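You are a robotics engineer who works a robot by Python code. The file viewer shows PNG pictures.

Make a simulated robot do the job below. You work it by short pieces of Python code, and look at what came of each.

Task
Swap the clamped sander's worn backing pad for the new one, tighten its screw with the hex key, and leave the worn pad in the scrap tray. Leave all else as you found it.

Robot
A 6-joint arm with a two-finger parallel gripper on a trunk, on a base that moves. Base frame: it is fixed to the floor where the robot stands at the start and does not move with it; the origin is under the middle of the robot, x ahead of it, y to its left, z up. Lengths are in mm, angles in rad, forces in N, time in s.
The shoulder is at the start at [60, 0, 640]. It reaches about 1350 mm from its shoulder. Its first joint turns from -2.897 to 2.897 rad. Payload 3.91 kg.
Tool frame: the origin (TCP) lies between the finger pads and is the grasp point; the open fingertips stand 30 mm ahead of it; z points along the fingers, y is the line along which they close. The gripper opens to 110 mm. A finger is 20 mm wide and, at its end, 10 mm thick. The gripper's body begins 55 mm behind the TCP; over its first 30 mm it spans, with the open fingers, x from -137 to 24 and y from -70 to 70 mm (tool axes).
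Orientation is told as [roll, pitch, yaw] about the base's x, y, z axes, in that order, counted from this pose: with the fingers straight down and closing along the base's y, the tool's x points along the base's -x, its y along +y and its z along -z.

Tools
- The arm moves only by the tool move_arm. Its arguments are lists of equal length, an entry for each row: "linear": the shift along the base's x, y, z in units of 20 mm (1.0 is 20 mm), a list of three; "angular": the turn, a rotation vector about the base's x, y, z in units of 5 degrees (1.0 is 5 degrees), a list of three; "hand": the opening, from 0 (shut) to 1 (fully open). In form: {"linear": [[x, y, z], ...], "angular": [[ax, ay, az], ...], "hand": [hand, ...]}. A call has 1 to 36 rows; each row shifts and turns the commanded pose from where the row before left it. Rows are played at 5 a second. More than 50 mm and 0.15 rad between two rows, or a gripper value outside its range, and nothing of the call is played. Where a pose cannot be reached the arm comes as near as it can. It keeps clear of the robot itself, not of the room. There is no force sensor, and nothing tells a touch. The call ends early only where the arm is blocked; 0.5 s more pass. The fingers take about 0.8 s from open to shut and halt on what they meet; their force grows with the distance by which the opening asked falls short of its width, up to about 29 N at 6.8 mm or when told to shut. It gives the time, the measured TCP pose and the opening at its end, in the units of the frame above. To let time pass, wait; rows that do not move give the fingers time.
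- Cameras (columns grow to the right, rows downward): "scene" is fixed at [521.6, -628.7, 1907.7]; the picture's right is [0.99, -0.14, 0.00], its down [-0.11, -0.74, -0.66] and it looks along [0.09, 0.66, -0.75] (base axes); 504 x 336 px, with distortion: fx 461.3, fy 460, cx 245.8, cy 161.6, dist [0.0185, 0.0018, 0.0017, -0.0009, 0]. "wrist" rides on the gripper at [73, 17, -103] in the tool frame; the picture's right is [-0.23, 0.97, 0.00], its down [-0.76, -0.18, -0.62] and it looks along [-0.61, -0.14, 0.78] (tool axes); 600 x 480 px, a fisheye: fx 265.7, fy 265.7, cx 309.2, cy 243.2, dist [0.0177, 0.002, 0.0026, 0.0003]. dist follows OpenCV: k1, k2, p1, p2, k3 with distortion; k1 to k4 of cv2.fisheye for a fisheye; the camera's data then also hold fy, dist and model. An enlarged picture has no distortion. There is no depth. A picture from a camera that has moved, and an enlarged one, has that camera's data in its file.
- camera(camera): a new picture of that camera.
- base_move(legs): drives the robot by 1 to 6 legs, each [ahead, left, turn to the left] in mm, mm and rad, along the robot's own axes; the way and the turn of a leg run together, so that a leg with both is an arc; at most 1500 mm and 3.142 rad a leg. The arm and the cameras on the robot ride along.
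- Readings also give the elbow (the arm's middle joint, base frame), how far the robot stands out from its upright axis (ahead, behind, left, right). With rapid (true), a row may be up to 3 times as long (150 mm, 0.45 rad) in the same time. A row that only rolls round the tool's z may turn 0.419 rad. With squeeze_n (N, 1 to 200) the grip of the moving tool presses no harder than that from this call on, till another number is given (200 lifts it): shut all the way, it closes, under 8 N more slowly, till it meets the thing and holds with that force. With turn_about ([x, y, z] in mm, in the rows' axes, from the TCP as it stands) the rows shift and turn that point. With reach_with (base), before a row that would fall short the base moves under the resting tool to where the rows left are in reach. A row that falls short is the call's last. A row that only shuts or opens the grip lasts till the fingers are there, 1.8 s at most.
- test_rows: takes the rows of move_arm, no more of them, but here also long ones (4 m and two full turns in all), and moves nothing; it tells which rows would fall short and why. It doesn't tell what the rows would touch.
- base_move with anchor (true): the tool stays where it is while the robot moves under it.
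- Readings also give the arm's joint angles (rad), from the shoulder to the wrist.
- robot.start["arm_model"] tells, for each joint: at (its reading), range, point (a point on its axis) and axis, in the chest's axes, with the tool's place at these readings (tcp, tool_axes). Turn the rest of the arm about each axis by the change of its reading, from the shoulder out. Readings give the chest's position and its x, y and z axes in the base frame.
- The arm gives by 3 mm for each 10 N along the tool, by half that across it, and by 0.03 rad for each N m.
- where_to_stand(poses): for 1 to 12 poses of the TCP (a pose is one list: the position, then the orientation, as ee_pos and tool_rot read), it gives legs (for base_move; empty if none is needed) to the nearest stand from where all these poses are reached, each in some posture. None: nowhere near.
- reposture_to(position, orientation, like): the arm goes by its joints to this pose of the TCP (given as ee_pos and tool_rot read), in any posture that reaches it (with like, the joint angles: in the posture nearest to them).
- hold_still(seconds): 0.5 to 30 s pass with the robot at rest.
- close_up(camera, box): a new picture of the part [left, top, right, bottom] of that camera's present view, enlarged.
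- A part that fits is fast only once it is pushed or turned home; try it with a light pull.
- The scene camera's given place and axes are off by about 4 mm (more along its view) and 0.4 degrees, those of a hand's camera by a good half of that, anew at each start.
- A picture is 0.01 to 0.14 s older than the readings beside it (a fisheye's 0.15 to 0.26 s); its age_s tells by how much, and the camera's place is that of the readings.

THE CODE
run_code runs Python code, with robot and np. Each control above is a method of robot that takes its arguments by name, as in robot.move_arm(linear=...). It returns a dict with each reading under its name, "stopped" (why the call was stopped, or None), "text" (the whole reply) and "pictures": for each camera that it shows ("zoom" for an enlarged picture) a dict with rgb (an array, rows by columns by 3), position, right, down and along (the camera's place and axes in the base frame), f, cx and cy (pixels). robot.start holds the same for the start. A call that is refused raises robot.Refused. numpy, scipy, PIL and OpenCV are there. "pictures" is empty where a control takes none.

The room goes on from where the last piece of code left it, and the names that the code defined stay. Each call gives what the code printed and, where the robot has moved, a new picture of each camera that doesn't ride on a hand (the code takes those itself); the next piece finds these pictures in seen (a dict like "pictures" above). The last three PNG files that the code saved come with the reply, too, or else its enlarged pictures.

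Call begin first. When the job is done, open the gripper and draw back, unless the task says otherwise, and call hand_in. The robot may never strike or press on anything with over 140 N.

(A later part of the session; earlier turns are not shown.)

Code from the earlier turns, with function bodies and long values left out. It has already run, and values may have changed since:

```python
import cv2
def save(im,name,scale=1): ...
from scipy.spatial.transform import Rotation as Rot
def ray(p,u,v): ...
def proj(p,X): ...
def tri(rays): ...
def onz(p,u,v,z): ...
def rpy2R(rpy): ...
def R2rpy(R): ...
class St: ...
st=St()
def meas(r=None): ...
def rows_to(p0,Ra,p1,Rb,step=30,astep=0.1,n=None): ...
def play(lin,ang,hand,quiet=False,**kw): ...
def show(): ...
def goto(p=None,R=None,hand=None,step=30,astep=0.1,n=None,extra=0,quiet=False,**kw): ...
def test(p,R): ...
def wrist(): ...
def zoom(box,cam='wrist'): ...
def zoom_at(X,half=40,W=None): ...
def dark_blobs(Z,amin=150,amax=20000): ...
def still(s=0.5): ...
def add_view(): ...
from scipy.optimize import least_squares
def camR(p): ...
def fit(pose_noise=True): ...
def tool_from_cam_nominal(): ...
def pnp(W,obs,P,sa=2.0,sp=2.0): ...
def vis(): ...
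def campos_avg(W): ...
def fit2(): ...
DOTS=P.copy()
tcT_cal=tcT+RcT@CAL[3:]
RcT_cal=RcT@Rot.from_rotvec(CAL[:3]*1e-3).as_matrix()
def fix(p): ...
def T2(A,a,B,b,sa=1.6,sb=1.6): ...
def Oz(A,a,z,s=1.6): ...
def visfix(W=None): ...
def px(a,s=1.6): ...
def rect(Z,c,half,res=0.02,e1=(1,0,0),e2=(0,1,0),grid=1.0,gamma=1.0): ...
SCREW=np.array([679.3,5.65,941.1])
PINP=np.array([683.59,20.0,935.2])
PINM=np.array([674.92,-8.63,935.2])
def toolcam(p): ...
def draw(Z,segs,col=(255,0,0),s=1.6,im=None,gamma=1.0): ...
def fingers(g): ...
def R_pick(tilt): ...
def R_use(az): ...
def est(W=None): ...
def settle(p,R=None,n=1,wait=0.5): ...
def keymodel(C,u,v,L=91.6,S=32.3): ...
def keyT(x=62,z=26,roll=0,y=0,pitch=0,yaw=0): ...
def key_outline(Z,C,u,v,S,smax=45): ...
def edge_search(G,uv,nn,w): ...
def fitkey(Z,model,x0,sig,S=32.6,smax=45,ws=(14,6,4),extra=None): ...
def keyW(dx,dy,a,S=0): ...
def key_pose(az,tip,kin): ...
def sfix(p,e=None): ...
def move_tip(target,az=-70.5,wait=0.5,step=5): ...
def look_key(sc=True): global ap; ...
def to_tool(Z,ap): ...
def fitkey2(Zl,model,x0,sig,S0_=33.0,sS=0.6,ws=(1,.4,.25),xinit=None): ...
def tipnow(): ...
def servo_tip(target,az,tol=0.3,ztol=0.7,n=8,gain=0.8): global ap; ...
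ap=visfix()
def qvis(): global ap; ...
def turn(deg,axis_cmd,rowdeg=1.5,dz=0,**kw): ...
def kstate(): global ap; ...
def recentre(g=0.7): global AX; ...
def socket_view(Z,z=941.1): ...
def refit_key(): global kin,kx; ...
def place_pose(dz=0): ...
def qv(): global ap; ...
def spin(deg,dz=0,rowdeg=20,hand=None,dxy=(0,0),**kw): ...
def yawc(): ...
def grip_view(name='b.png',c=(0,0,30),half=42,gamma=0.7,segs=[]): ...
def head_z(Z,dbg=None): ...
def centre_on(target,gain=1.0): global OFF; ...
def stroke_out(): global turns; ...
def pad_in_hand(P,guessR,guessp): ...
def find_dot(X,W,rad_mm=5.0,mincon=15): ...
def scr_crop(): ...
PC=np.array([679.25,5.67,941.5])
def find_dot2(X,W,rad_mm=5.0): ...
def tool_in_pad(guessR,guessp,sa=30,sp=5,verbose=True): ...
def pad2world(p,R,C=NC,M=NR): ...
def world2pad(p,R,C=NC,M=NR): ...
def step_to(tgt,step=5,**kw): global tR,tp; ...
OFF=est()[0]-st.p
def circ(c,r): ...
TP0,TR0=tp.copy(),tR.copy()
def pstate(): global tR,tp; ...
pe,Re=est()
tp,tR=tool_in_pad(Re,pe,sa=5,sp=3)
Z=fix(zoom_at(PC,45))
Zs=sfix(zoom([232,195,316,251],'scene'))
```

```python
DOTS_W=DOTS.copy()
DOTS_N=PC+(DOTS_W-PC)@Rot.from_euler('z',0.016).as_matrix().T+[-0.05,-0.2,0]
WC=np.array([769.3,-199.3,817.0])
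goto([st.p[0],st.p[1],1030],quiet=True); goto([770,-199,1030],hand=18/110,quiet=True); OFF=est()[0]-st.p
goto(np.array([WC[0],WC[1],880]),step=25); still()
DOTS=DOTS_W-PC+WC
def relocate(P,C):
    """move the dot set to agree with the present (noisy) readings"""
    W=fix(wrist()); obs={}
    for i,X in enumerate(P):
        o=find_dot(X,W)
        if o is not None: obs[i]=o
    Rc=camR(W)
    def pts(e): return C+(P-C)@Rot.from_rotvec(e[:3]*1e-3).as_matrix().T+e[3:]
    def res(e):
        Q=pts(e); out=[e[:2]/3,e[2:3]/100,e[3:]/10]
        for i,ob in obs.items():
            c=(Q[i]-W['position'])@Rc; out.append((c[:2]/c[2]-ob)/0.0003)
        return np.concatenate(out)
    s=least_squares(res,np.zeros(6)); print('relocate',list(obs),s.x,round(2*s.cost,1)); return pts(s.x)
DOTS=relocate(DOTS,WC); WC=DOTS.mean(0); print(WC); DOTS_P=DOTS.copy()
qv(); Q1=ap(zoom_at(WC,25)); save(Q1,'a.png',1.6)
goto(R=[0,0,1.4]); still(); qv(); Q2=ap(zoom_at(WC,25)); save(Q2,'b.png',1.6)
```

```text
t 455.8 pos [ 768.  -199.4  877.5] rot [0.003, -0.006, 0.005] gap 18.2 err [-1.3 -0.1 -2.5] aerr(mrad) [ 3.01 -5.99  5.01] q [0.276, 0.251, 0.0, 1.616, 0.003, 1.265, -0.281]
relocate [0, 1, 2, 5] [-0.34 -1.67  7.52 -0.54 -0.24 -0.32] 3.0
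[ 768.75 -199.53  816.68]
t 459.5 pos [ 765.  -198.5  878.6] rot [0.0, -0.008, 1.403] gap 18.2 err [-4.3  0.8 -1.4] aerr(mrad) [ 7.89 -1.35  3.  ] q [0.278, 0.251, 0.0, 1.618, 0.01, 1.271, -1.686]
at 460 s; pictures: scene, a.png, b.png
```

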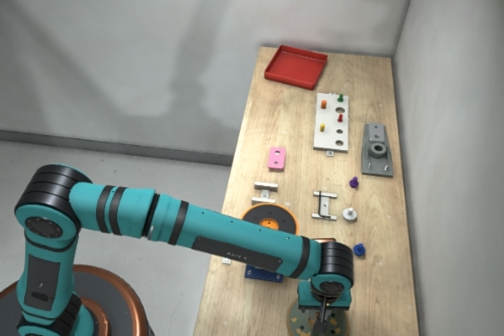

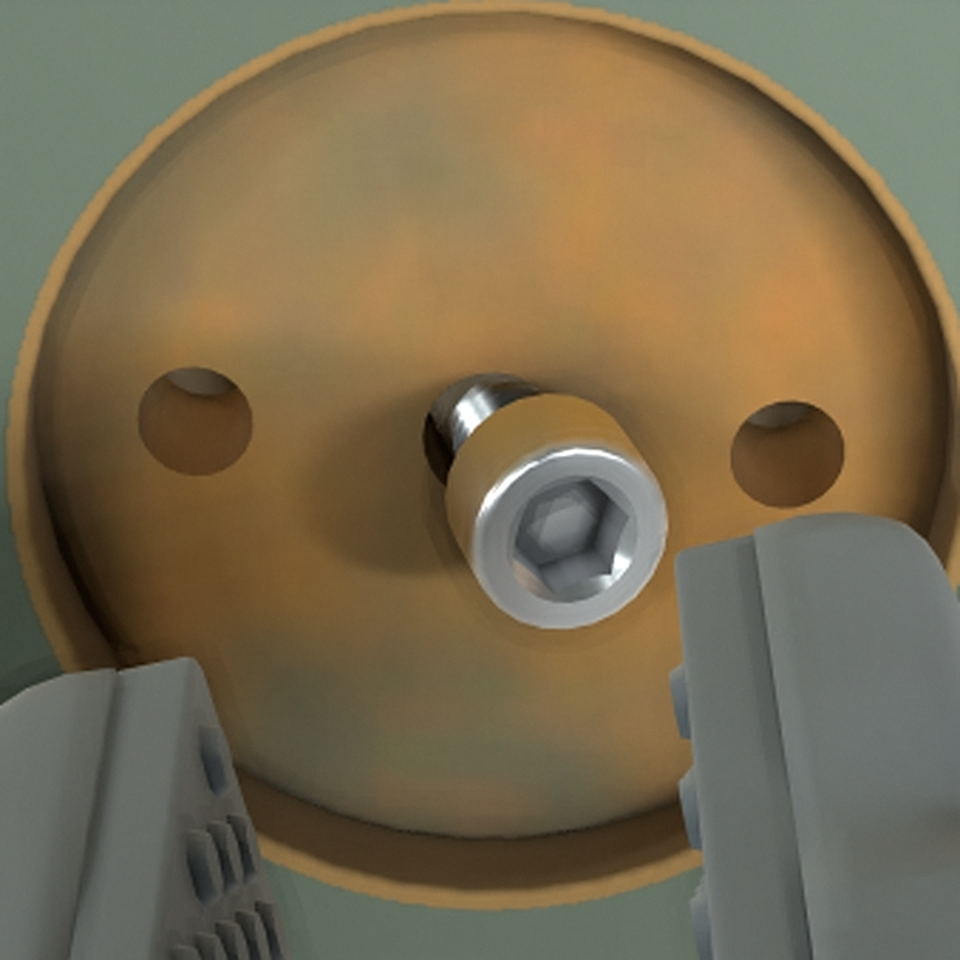

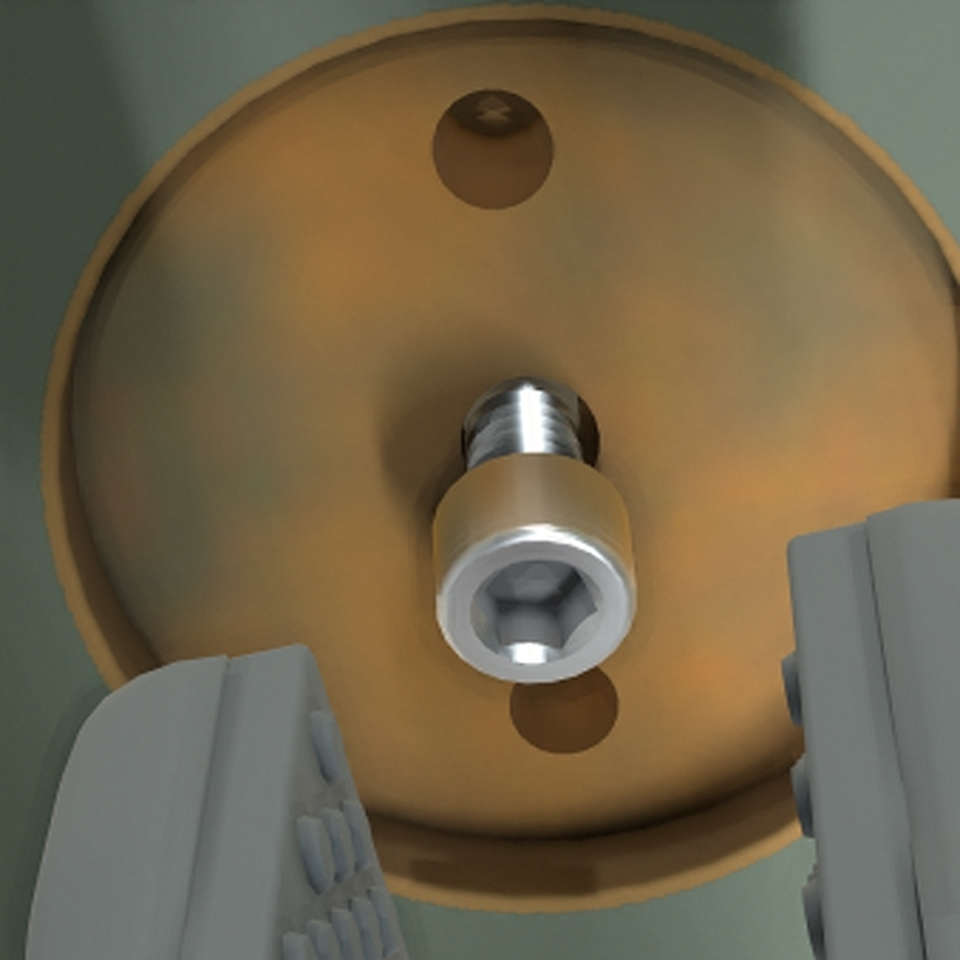

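```python
top,e=T2(Q1,(570,539),Q2,(536,610)); print(top-WC,e)
for a,b in [((195,421),(493,149)),((787,454),(564,706))]: print(T2(Q1,a,Q2,b)[0]-WC)
def screwmodel(top,ax,L=16):
    ax=ax/np.linalg.norm(ax); e1=np.cross([0,1,0],ax); e1/=np.linalg.norm(e1); e2=np.cross(ax,e1); a=np.linspace(0,2*np.pi,48)
    ring=lambda d,r:[top-ax*d+r*(e1*np.cos(t)+e2*np.sin(t)) for t in a]
    return [ring(0,3.25),ring(0.5,5),ring(6,5),ring(6+L*.4,3),ring(6+L-.5,3)]
tip=WC+[0,0,-16.3]
best=None
d=top-tip; print(d,np.linalg.norm(d))
ax=top-(WC+[0,0,-11.3]); print('lean',np.degrees(np.arctan2(np.hypot(*ax[:2]),ax[2])),'dir',np.degrees(np.arctan2(ax[1],ax[0])))
save(np.hstack([draw(Q1,screwmodel(top,ax),s=1.3),draw(Q2,screwmodel(top,ax),s=1.3)]),'a.png')
```

```text
[1.09 3.54 4.8 ] 0.06
[ -4.25 -14.33  -6.12]
[ 4.18 14.38 -6.06]
[ 1.09  3.54 21.1 ] 21.418577233397823
lean 12.976047936776093 dir 72.90388696878858
at 460 s; pictures: a.png
```

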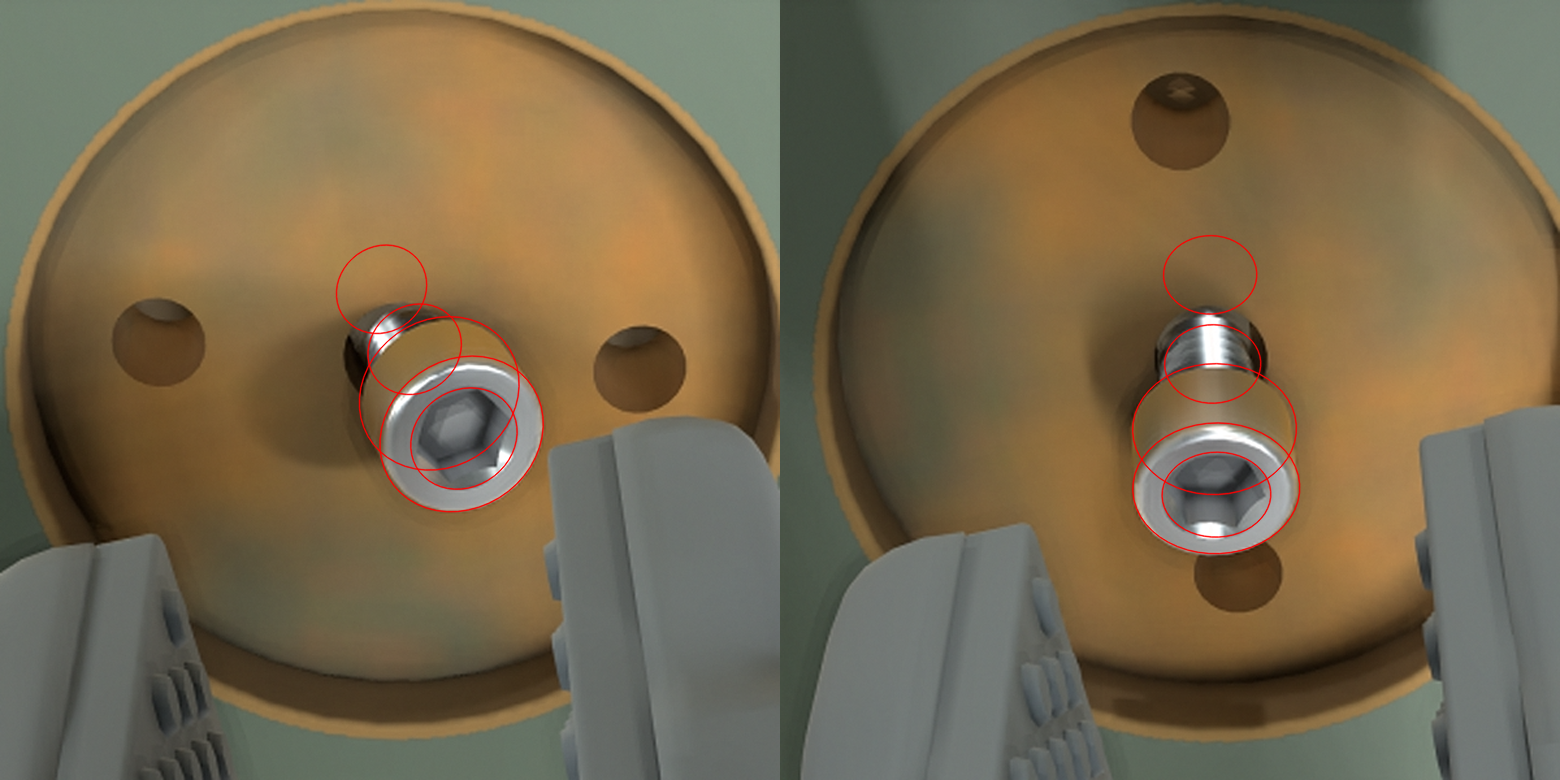

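```python
goto(R=[0,0,np.radians(-17)],hand=24/110); OFF=np.array([-2.5,0.3,-2.0])
G=np.array([WC[0],WC[1],WC[2]+30.3])
centre_on(G+[0,0,10]); centre_on(G+[0,0,3]); centre_on(G); still(); qv(); print(ap.p-G,1000*ap.R[:2,2])
grip_view('a.png')
```

```text
t 463.8 pos [ 764.9 -198.5  877.3] rot [0.006, -0.001, -0.295] gap 24.2 err [-4.4  0.8 -2.7] aerr(mrad) [ 5.45 -2.71  1.71] q [0.276, 0.248, 0.0, 1.621, 0.003, 1.265, 0.017]
[ 0.86 -0.03  0.12] [0.77 2.26]
at 468 s; pictures: scene, a.png
```

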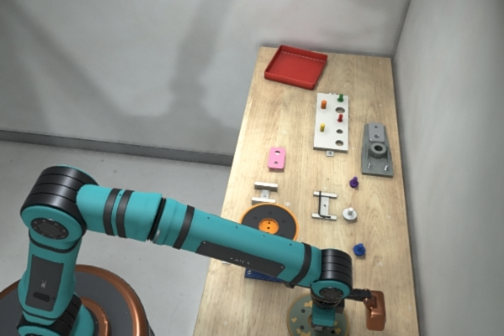

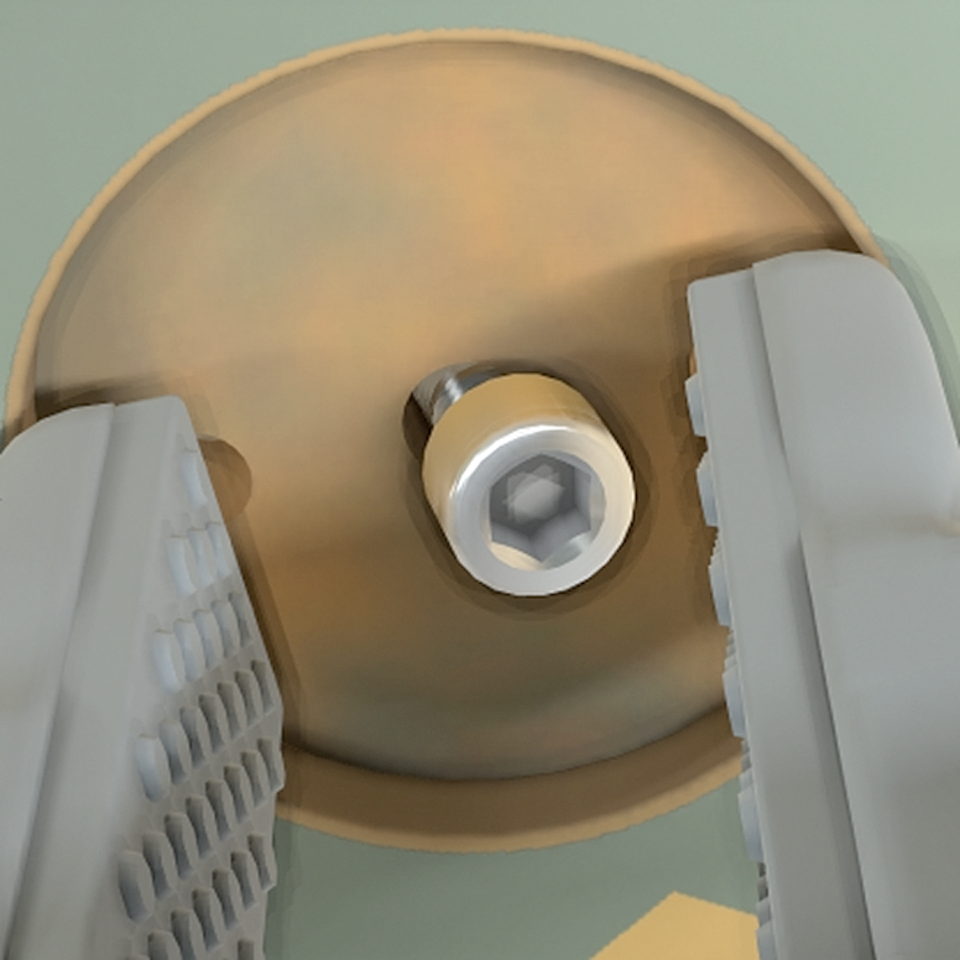

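```python
goto(hand=19/110,extra=1,quiet=True); goto(hand=15/110,extra=1,quiet=True); goto(st.p+[-0.3,0,-1.2],quiet=True); still(); qv(); print(ap.p-G,st.last['finger_gap'])
goto(hand=11.5/110,extra=2,quiet=True); still(); grip_view('a.png',half=30)
goto(hand=0,extra=3); still(); qv(); print(ap.p-G); grip_view('b.png',half=30)
goto(st.p+[0,0,14],step=2,quiet=True); goto(st.p+[0,0,25],step=8); still(); SZ=grip_view('c.png',c=(0,0,35),half=30)
```

```text
[ 0.78  0.43 -1.25] 15.4
t 472.7 pos [ 768.6 -198.8  846.7] rot [-0.004, -0.007, -0.294] gap 8.9 err [-5.69  1.22 -1.88] aerr(mrad) [-5.86 -5.53  2.69] q [0.272, 0.265, 0.0, 1.656, -0.003, 1.206, 0.021]
[ 0.38  0.55 -1.19]
t 476.2 pos [ 767.6 -197.6  884.1] rot [-0.004, -0.009, -0.294] gap 8.9 err [-6.69  2.42 -3.48] aerr(mrad) [-6.45 -7.45  2.69] q [0.272, 0.25, 0.0, 1.606, -0.003, 1.274, 0.023]
at 477 s; pictures: scene, a.png, b.png, c.png
```

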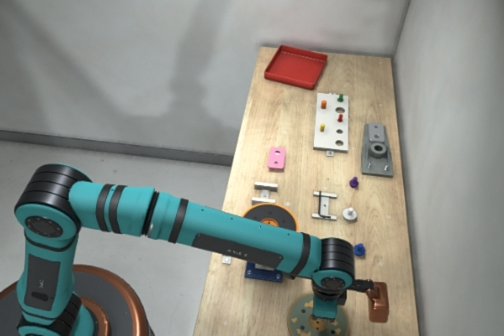

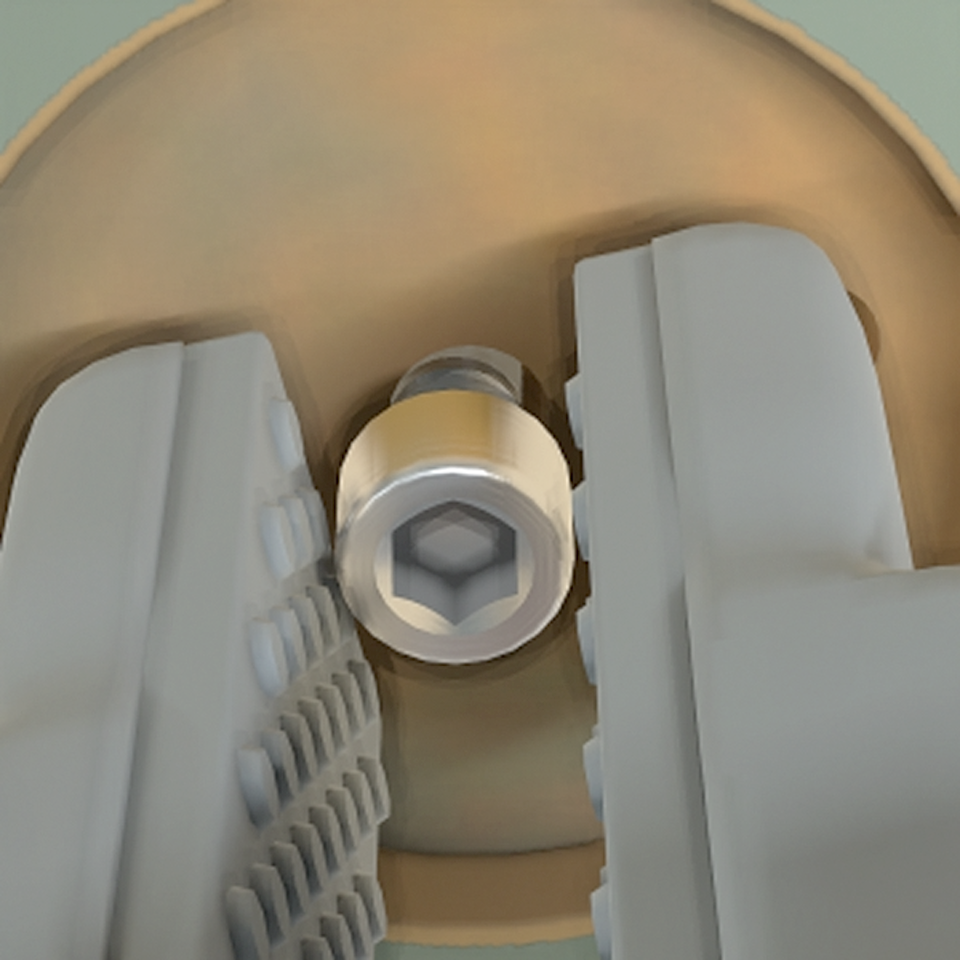

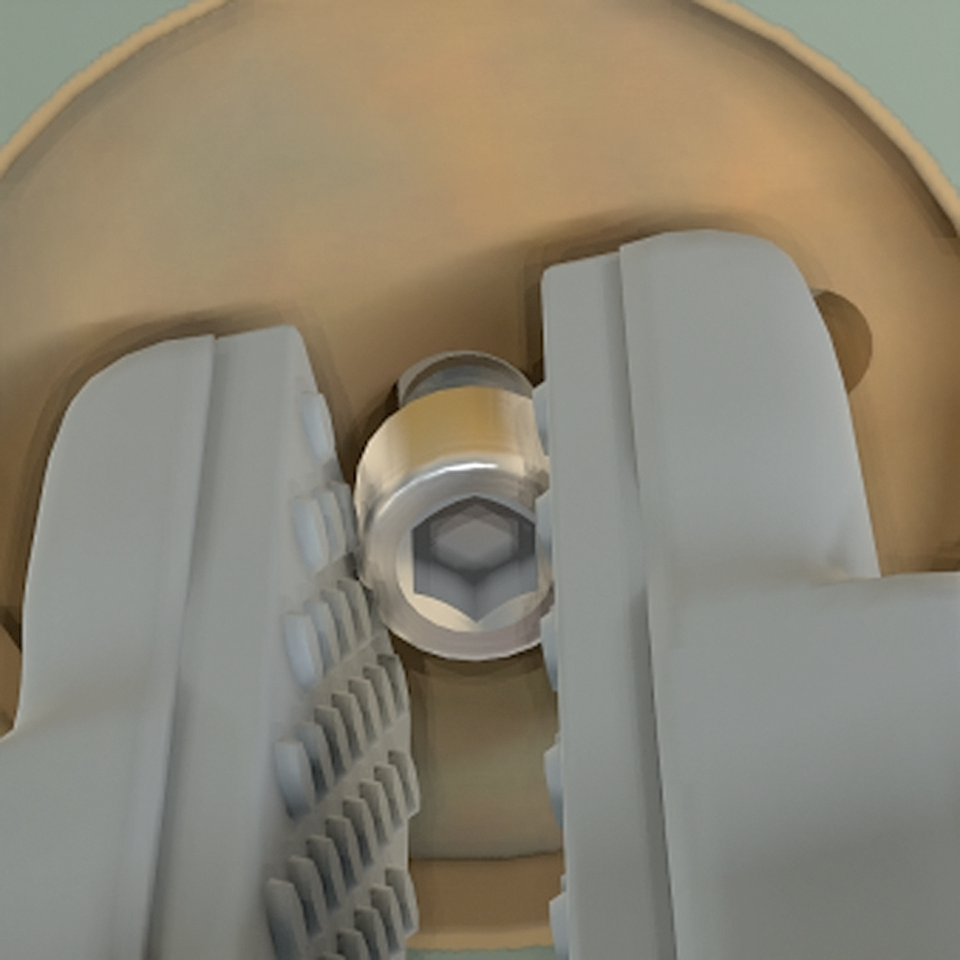

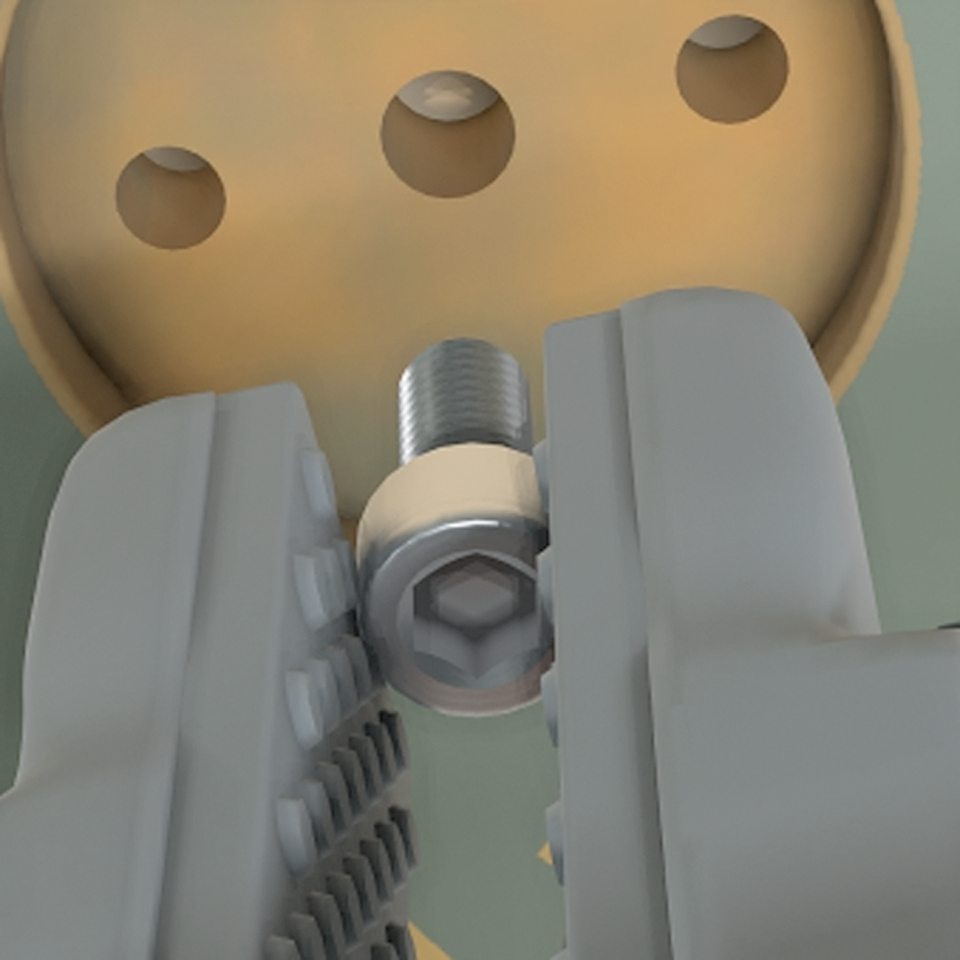

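```python
stop=onz(SZ,*px((475,619)),23.9); print(stop)
for ztip in (45.9,):
    e=onz(SZ,*px((463,338)),ztip-0.4); o=SZ['position']; hd=(o-e)[:2]/np.linalg.norm((o-e)[:2]); stip=np.r_[e[:2]-2.8*hd,ztip]; print(stip)
save(draw(SZ,screwmodel(stop,stop-stip),gamma=0.7),'a.png')
goto([st.p[0],st.p[1],1020],step=25,quiet=True); goto([684,4,1020],step=25,quiet=True); spin(160+17,rowdeg=12); still()
DOTS=DOTS_N
def visN(verbose=False):
    global ap
    W=wrist(); Wf=fix(W); obs={}
    for i,X in enumerate(DOTS):
        o=find_dot2(X,Wf)
        if o is not None: obs[i]=o
    (oo,RR),e,c=pnp(W,obs,DOTS,1.5,1.0)
    if verbose or len(obs)<4 or c>30: print('visN',list(obs),e,round(c,1))
    def a(p):
        q=dict(p); q['position']=oo; q['right'],q['down'],q['along']=RR.T; return q
    a.R=RR@RcT_cal.T; a.p=oo-a.R@tcT_cal; ap=a; return a
qv=visN
visN(True); print(ap.p,ap.p-st.p,yawc())
HOLE=np.array([679.2,5.47,935.2])
goto(st.p+(HOLE+[0,0,8]-(ap.p+ap.R@stip)),step=8,quiet=True); still(); visN(True); print('tip-hole',ap.p+ap.R@stip-HOLE,'axis tilt',np.degrees((ap.R@(stop-stip))[:2]/22))
Zs=sfix(zoom([247,212,289,240],'scene')); save(draw(Zs,[[ap.p+ap.R@q for q in L] for L in screwmodel(stop,stop-stip)][3:],s=2),'c.png')
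grip_view('b.png',c=(0,0,40),half=30,segs=screwmodel(stop,stop-stip)[3:]+[[ap.R.T@(q-ap.p) for q in circ(HOLE,3.45)]]);
```

```text
[ 0.15 -0.11 23.9 ]
[-0.72 -0.75 45.9 ]
visN [0, 2, 3, 4, 5] [ 0.54 -0.61 -0.08  0.14  0.16 -0.22] 1.6
[ 680.46    3.52 1017.82] [-3.54 -0.48 -2.18] 160.00000000000057
visN [0, 2, 3, 4, 5] [ 0.7  -0.06  0.15 -0.6   0.   -0.04] 2.1
tip-hole [-0.85  0.98  7.72] axis tilt [ 1.73 -2.6 ]
at 487 s; pictures: scene, a.png, c.png, b.png
```

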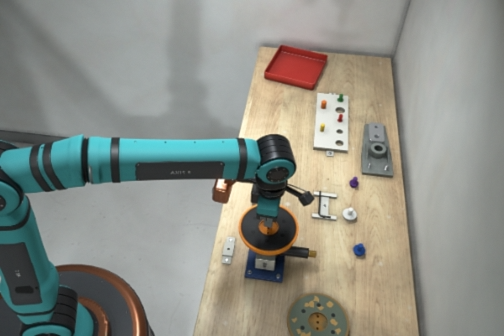

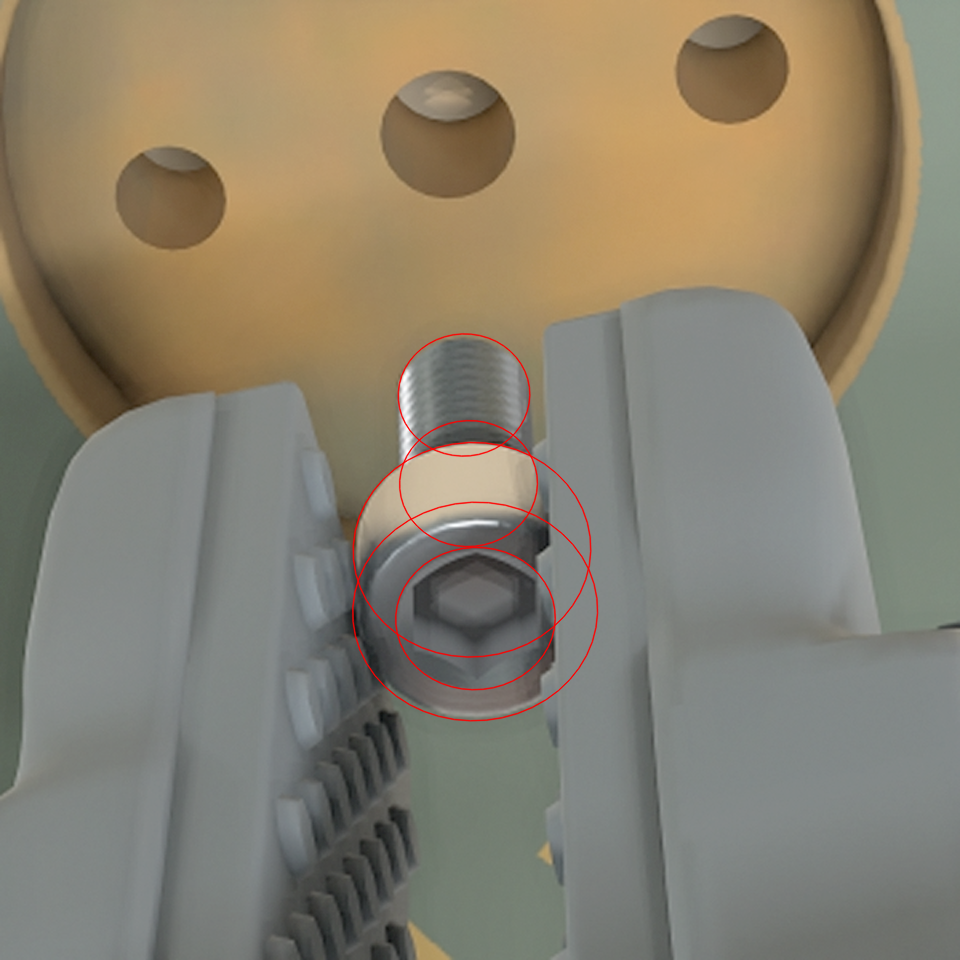

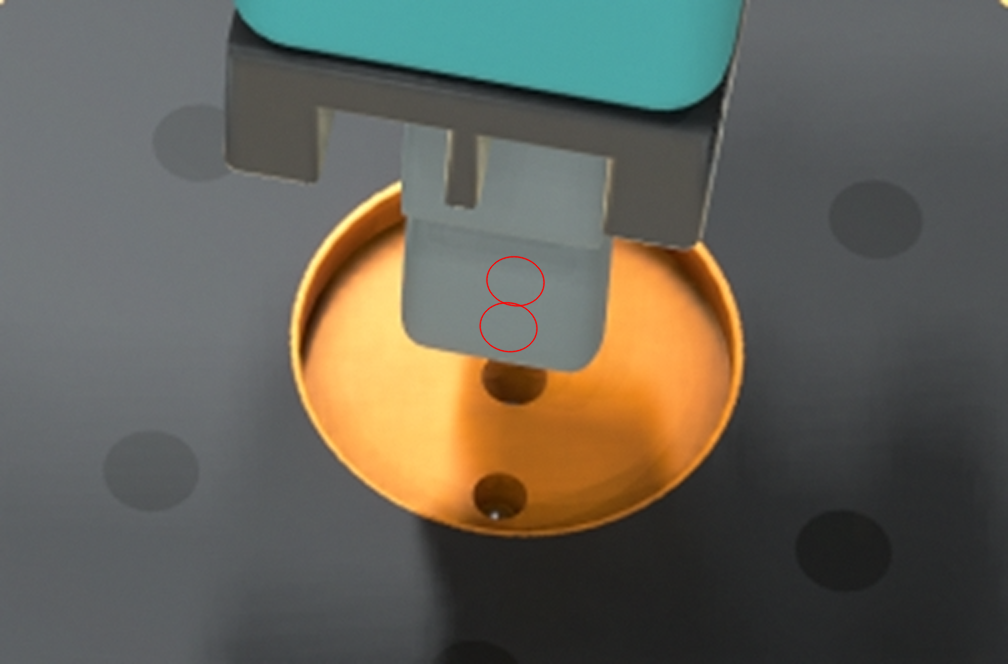

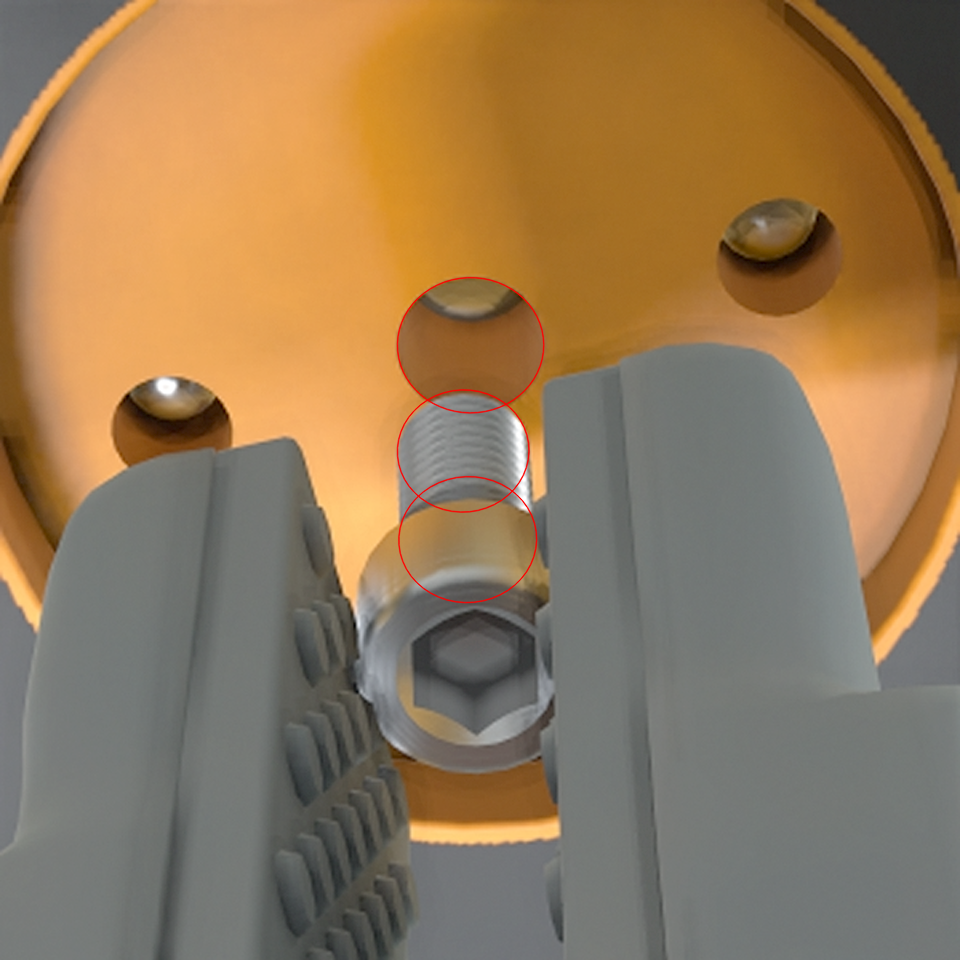

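```python
stip=np.array([-0.35,-0.65,45.2])
def stipw(): return ap.p+ap.R@stip-HOLE
def sstep(z,g=0.7):
    e=stipw(); goto(st.p+np.r_[-g*e[:2],z-e[2]],step=2,quiet=True); still(); visN(); print('tip',stipw(),'true-cmd',ap.p-st.p)
sstep(3); sstep(1.5)
for k in range(5):
    if np.hypot(*stipw()[:2])<0.35: break
    sstep(1.3,0.6)
for k in range(3):
    e=stipw(); goto(st.p+np.r_[-0.4*e[:2],-1.2],quiet=True); still(); visN(); print('tip',stipw(),'true-cmd',ap.p-st.p)
grip_view('b.png',c=(0,0,40),half=30,segs=[[ap.R.T@(q-ap.p) for q in circ(HOLE,3.45)]]);
```

```text
tip [-0.64  0.23  2.9 ] true-cmd [-4.88  0.46 -2.56]
tip [ 0.23 -0.67  2.45] true-cmd [-4.45 -0.22 -1.61]
tip [1.33 0.51 1.01] true-cmd [-3.18  0.53 -1.9 ]
tip [ 0.22 -0.21  0.8 ] true-cmd [-3.56  0.13 -2.4 ]
tip [ 0.23 -0.01  0.6 ] true-cmd [-3.46  0.24 -1.4 ]
tip [ 0.19  0.32 -0.87] true-cmd [-3.34  0.53 -1.67]
tip [-0.89  0.02 -2.34] true-cmd [-4.32  0.37 -1.94]
at 495 s; pictures: scene, b.png
```

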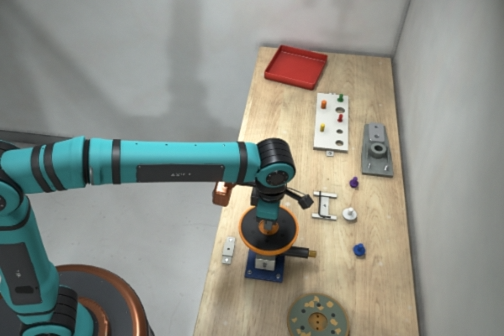

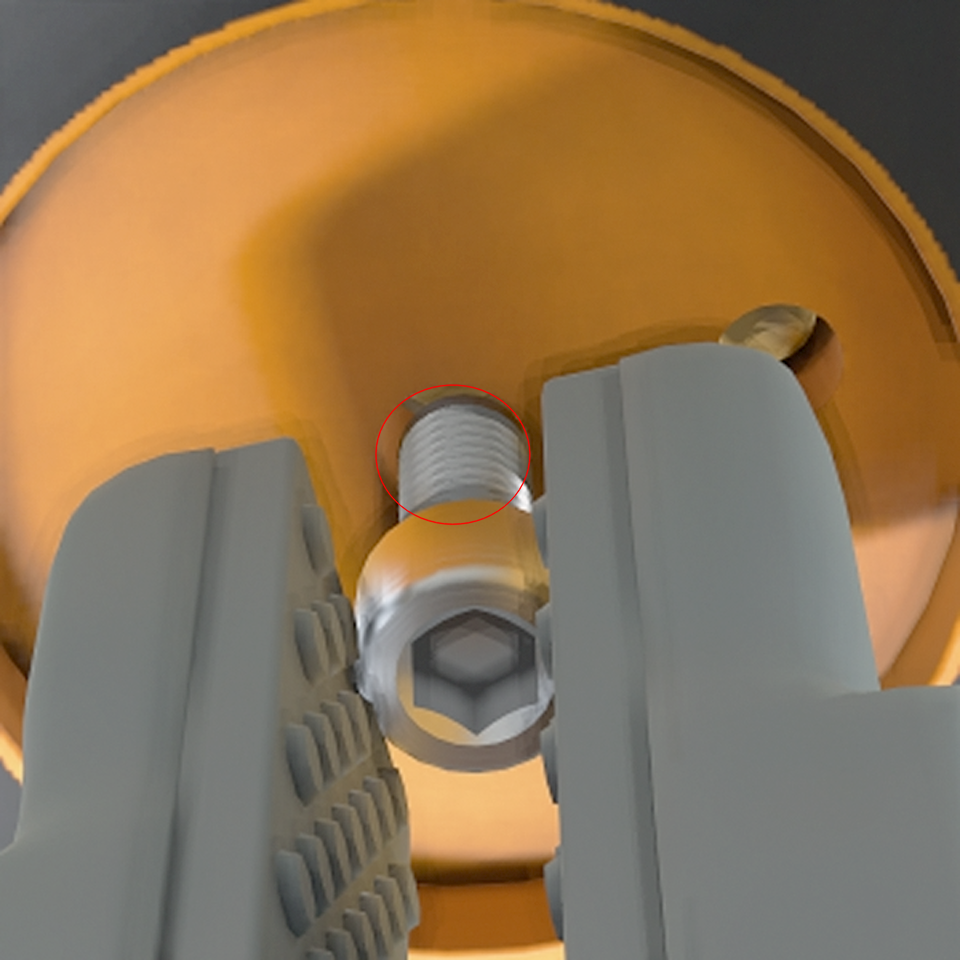

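```python
HOLE=np.array([679.3,5.62,935.2])
for dz in (-3,-2.5,-1.5,-1,-1):
    e=stipw(); goto(st.p+np.r_[-0.4*e[:2],dz],step=1.5,quiet=True); still(); visN(); print('tip',stipw(),'true-cmd',ap.p-st.p,'top z',(ap.p+ap.R@stop)[2])
grip_view('b.png',c=(0,0,35),half=30,segs=[[ap.R.T@(q-ap.p) for q in circ(HOLE,3.45)]]);
```

```text
tip [ 0.04  0.14 -5.66] true-cmd [-3.73  0.66 -2.26] top z 950.8336281676604
tip [-0.01  0.41 -7.88] true-cmd [-3.75  0.97 -1.98] top z 948.6133849101107
tip [-0.22  0.75 -9.48] true-cmd [-4.07  1.43 -2.08] top z 947.012358110994
tip [-0.24  0.78 -9.49] true-cmd [-4.15  1.69 -1.09] top z 947.0001451406816
tip [-0.19  0.76 -9.46] true-cmd [-4.27  1.99 -0.06] top z 947.0348251352478
at 500 s; pictures: scene, b.png
```

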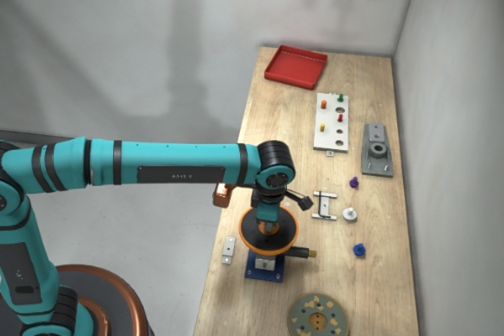

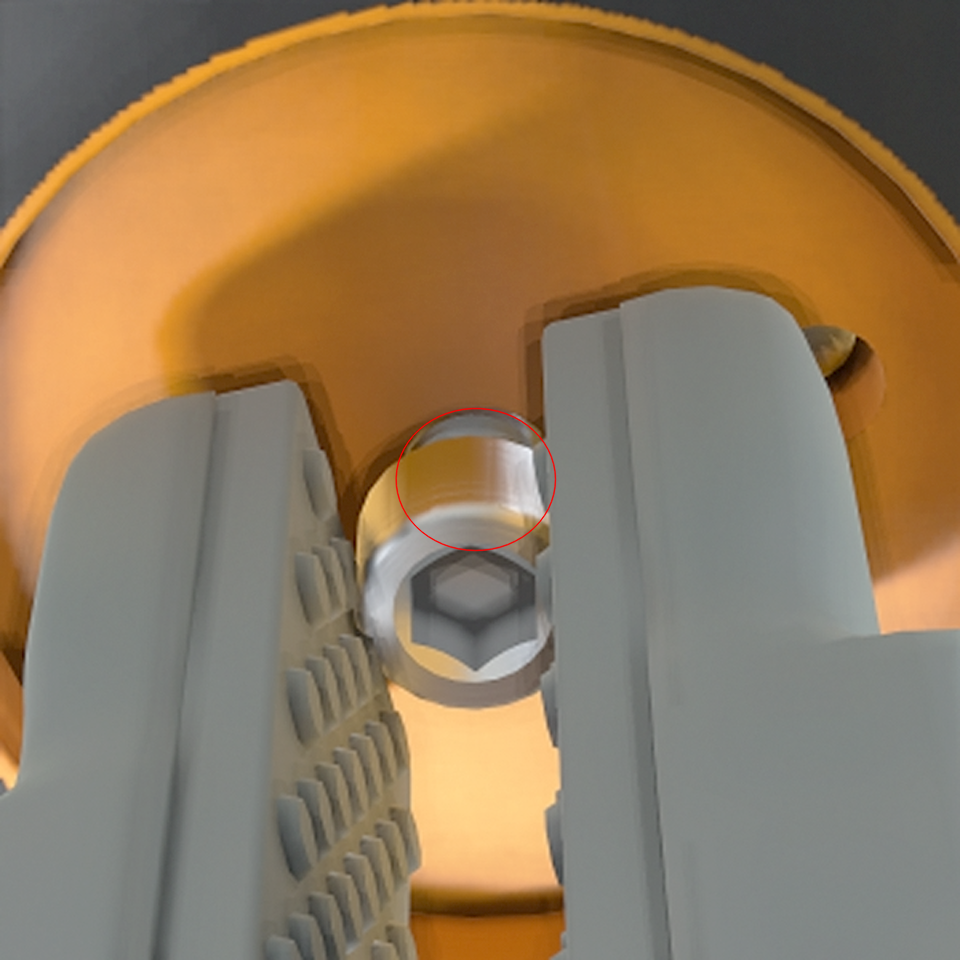

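```python
print(ap.p+ap.R@np.array([0,0,30.])-HOLE)
goto(st.p+[0.2,1.2,0.6],quiet=True); still(); visN(); z0=ap.p[2]; print(ap.p,ap.p-st.p)
spin(-160,dz=-0.45,rowdeg=12); still(); visN(); print(ap.p,ap.p[2]-z0,ap.p-st.p)
spin(-160,dz=-0.45,rowdeg=12); still(); visN(); print(ap.p,ap.p[2]-z0,ap.p-st.p); z1=ap.p[2]
goto(st.p+[0,0,3.0],step=1,quiet=True); still(); visN(); print('pull',ap.p[2]-z1,ap.p-st.p)
grip_view('b.png',c=(0,0,35),half=30);
```

```text
[-0.08 -0.07  5.73]
[679.26   5.4  970.92] [-4.45  0.84 -0.67]
[679.1    6.   970.35] -0.569706075750446 [-4.61  1.44 -0.79]
[679.54   5.55 969.93] -0.9894366225428257 [-4.16  0.99 -0.76]
pull 0.04564597338890053 [-4.11  1.1  -3.72]
at 510 s; pictures: scene, b.png
```

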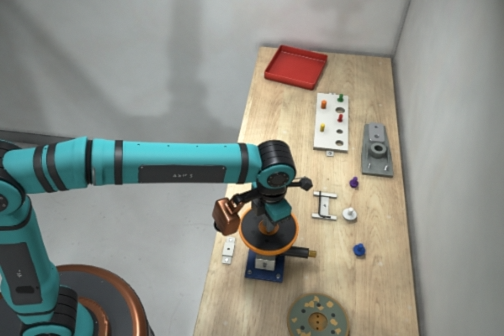

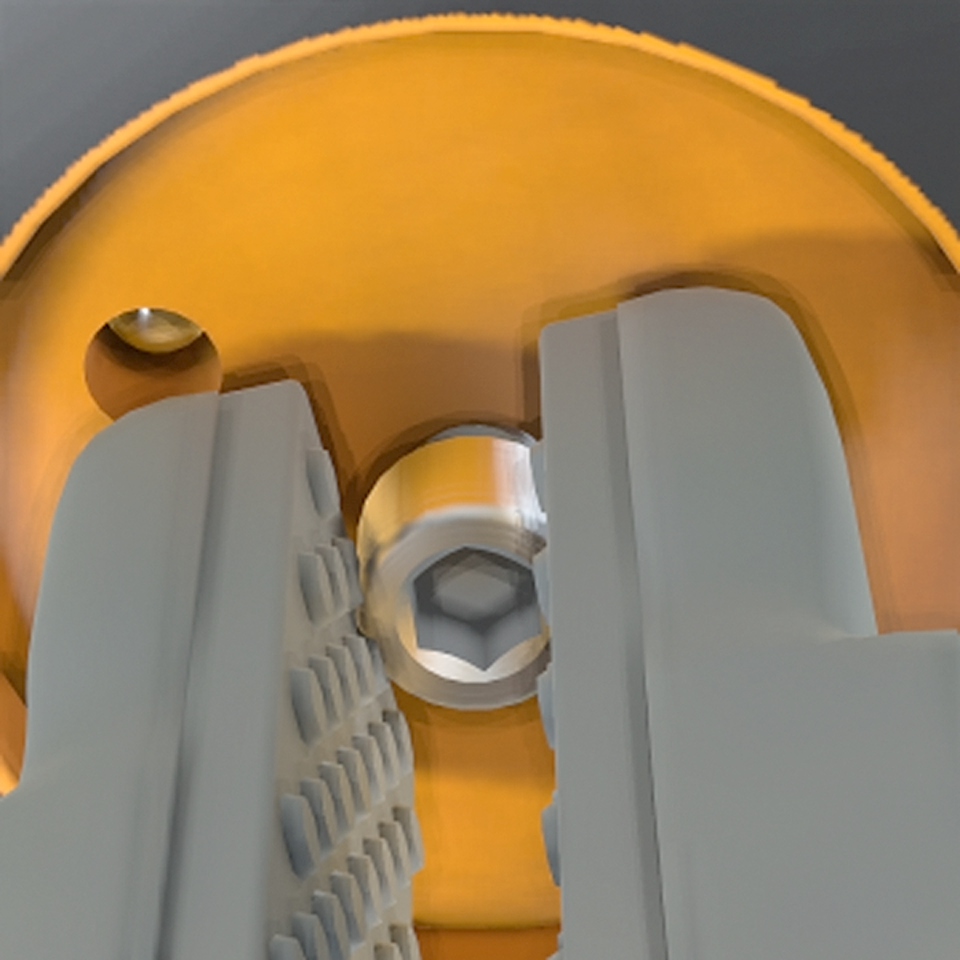

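```python
goto(st.p+[0,0,-1.8],quiet=True); goto(hand=15/110,extra=2,quiet=True)
stop_z=946.0; OFF=np.array([-4.1,0.8,-1.9])
def stroke_in(deg=320,depth=5.0,back=320,**kw):
    global stop_z
    spin(back,rowdeg=22)
    centre_on([679.3,5.62,max(stop_z-depth,935.2+1.3+deg/360)+30])
    goto(hand=0,extra=3,quiet=True,**kw); still(); visN(); z0=ap.p[2]
    spin(-deg,dz=-deg/360,rowdeg=16); still(); visN(); z1=ap.p[2]; stop_z-=deg/360
    print('z0 %.2f sank %.2f top~%.2f'%(z0,z0-z1,stop_z),ap.p[:2],'gap',st.last['finger_gap'],'OFF',OFF)
    goto(hand=15/110,extra=2,quiet=True)
for k in range(4): stroke_in()
still(); visN(True); Z=ap(zoom_at(SCREW+[0,0,1],30)); save(np.hstack([rect(Z,[679.3,5.62,z],7.5,0.03) for z in (stop_z-.5,stop_z,stop_z+.5)]),'c.png'); grip_view('b.png',half=30);
```

```text
z0 971.07 sank 0.32 top~945.11 [678.91   5.2 ] gap 7.6 OFF [-4.08  1.01 -1.8 ]
z0 970.92 sank 0.87 top~944.22 [678.73   5.14] gap 7.6 OFF [-4.29  0.15 -0.56]
visN [2, 3, 4, 5] [ 2.4  -1.06 14.79  0.33 -0.04 -0.74] 117.0
visN [2, 3, 4, 5] [ 1.91 -0.36 13.16 -0.15 -0.9  -0.41] 93.2
visN [1, 2, 3, 4, 5] [ 2.16  0.03 13.12 -0.08 -0.14 -0.59] 88.8
z0 969.87 sank 0.66 top~943.33 [679.25   4.81] gap 7.6 OFF [-4.12  0.4  -0.08]
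visN [2, 3, 4, 5] [ 3.06 -1.03 14.75  1.01  0.32 -0.06] 119.4
visN [2, 3, 4, 5] [ 1.97 -0.4  13.08  0.83  0.07  0.45] 93.8
visN [1, 2, 3, 4, 5] [ 1.81  0.26 13.97  0.37 -0.66 -0.15] 101.2
z0 968.26 sank 0.86 top~942.44 [679.9    5.01] gap 8.4 OFF [-5.11  0.46  0.99]
visN [0, 2, 3, 4, 5] [ 1.56  1.   14.66 -0.45 -0.73 -0.49] 110.6
at 562 s; pictures: scene, c.png, b.png
```

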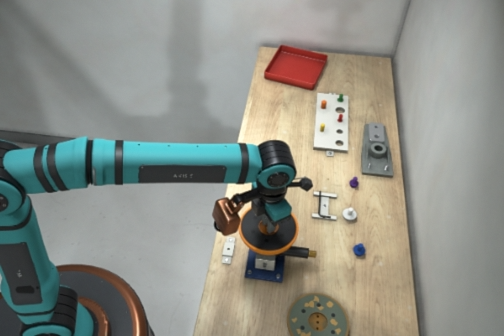

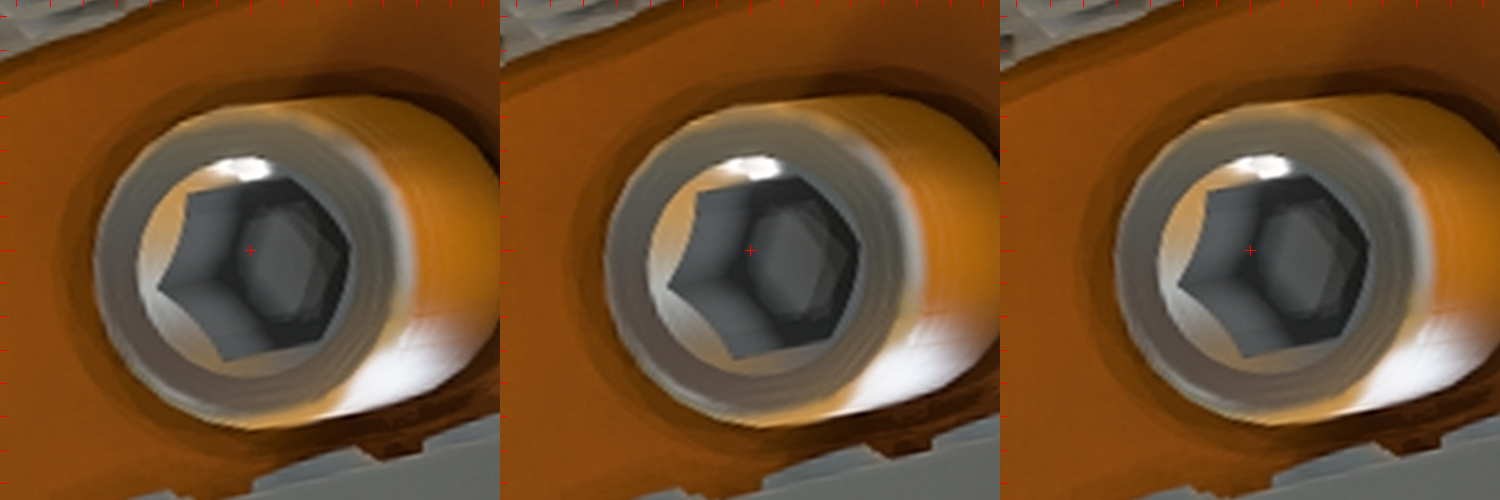

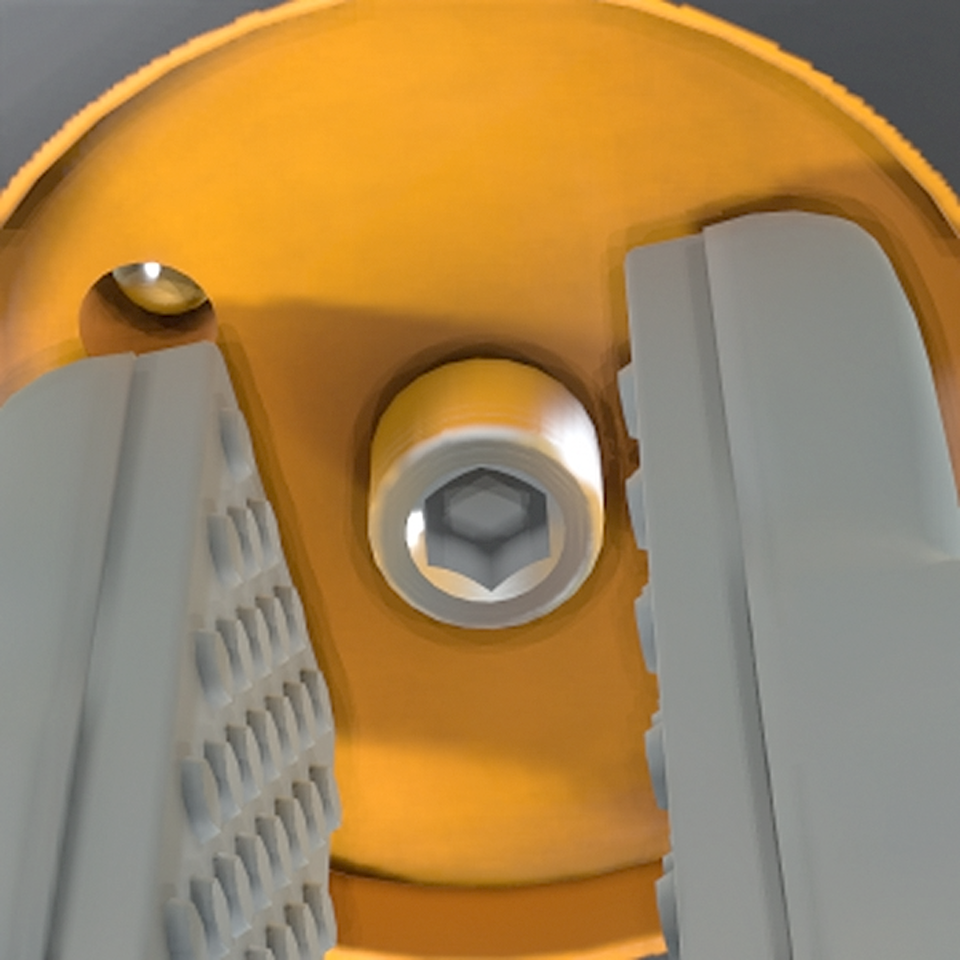

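```python
DOTS=DOTS_W+[0,0.25,0]; DOTS_N=DOTS.copy()
visN(True)
spin(320,rowdeg=22); centre_on([679.3,5.62,967.6]); still(); visN(True); print(ap.p)
goto(hand=0,extra=5,squeeze_n=4); still()
def hexcrop(n=250):
    W=wrist(); u,v=proj(toolcam(W),[0,0,26]); return cv2.resize(zoom([u-13,v-13,u+13,v+13])['rgb'],(n,n),interpolation=cv2.INTER_AREA)
ims=[hexcrop()]
for k in range(8):
    spin(-40,dz=-0.11,rowdeg=14); still(); visN(); print(round(yawc()),ap.p,st.last['finger_gap']); ims.append(hexcrop())
ims.append(ims[-1]*0)
save(np.vstack([np.hstack(ims[:5]),np.hstack(ims[5:])]),'a.png')
```

```text
visN [0, 2, 3, 4, 5] [-0.05  0.77  0.57 -0.3  -1.17 -0.52] 3.2
visN [2, 3, 4, 5] [-0.18  0.56  0.23 -0.2  -0.87  0.38] 1.7
[680.3    4.82 968.67]
t 569.1 pos [680.3   5.2 968.7] rot [-0.002, -0.003, 2.79] gap 9.3 err [-3.57  0.07  2.3 ] aerr(mrad) [ 2.91  2.13 -2.53] q [-0.007, 0.04, 0.0, 1.714, 0.003, 1.386, -2.784]
120 [679.55   4.63 968.6 ] 8.7
80 [679.09   5.39 968.59] 8.5
40 [679.5    6.13 968.18] 8.5
0 [678.67   5.84 968.36] 8.5
-40 [678.86   6.13 968.53] 8.5
-80 [679.69   5.66 969.05] 8.5
-120 [679.52   5.35 968.33] 8.5
-160 [679.79   5.41 968.07] 9.2
at 582 s; pictures: scene, a.png
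```

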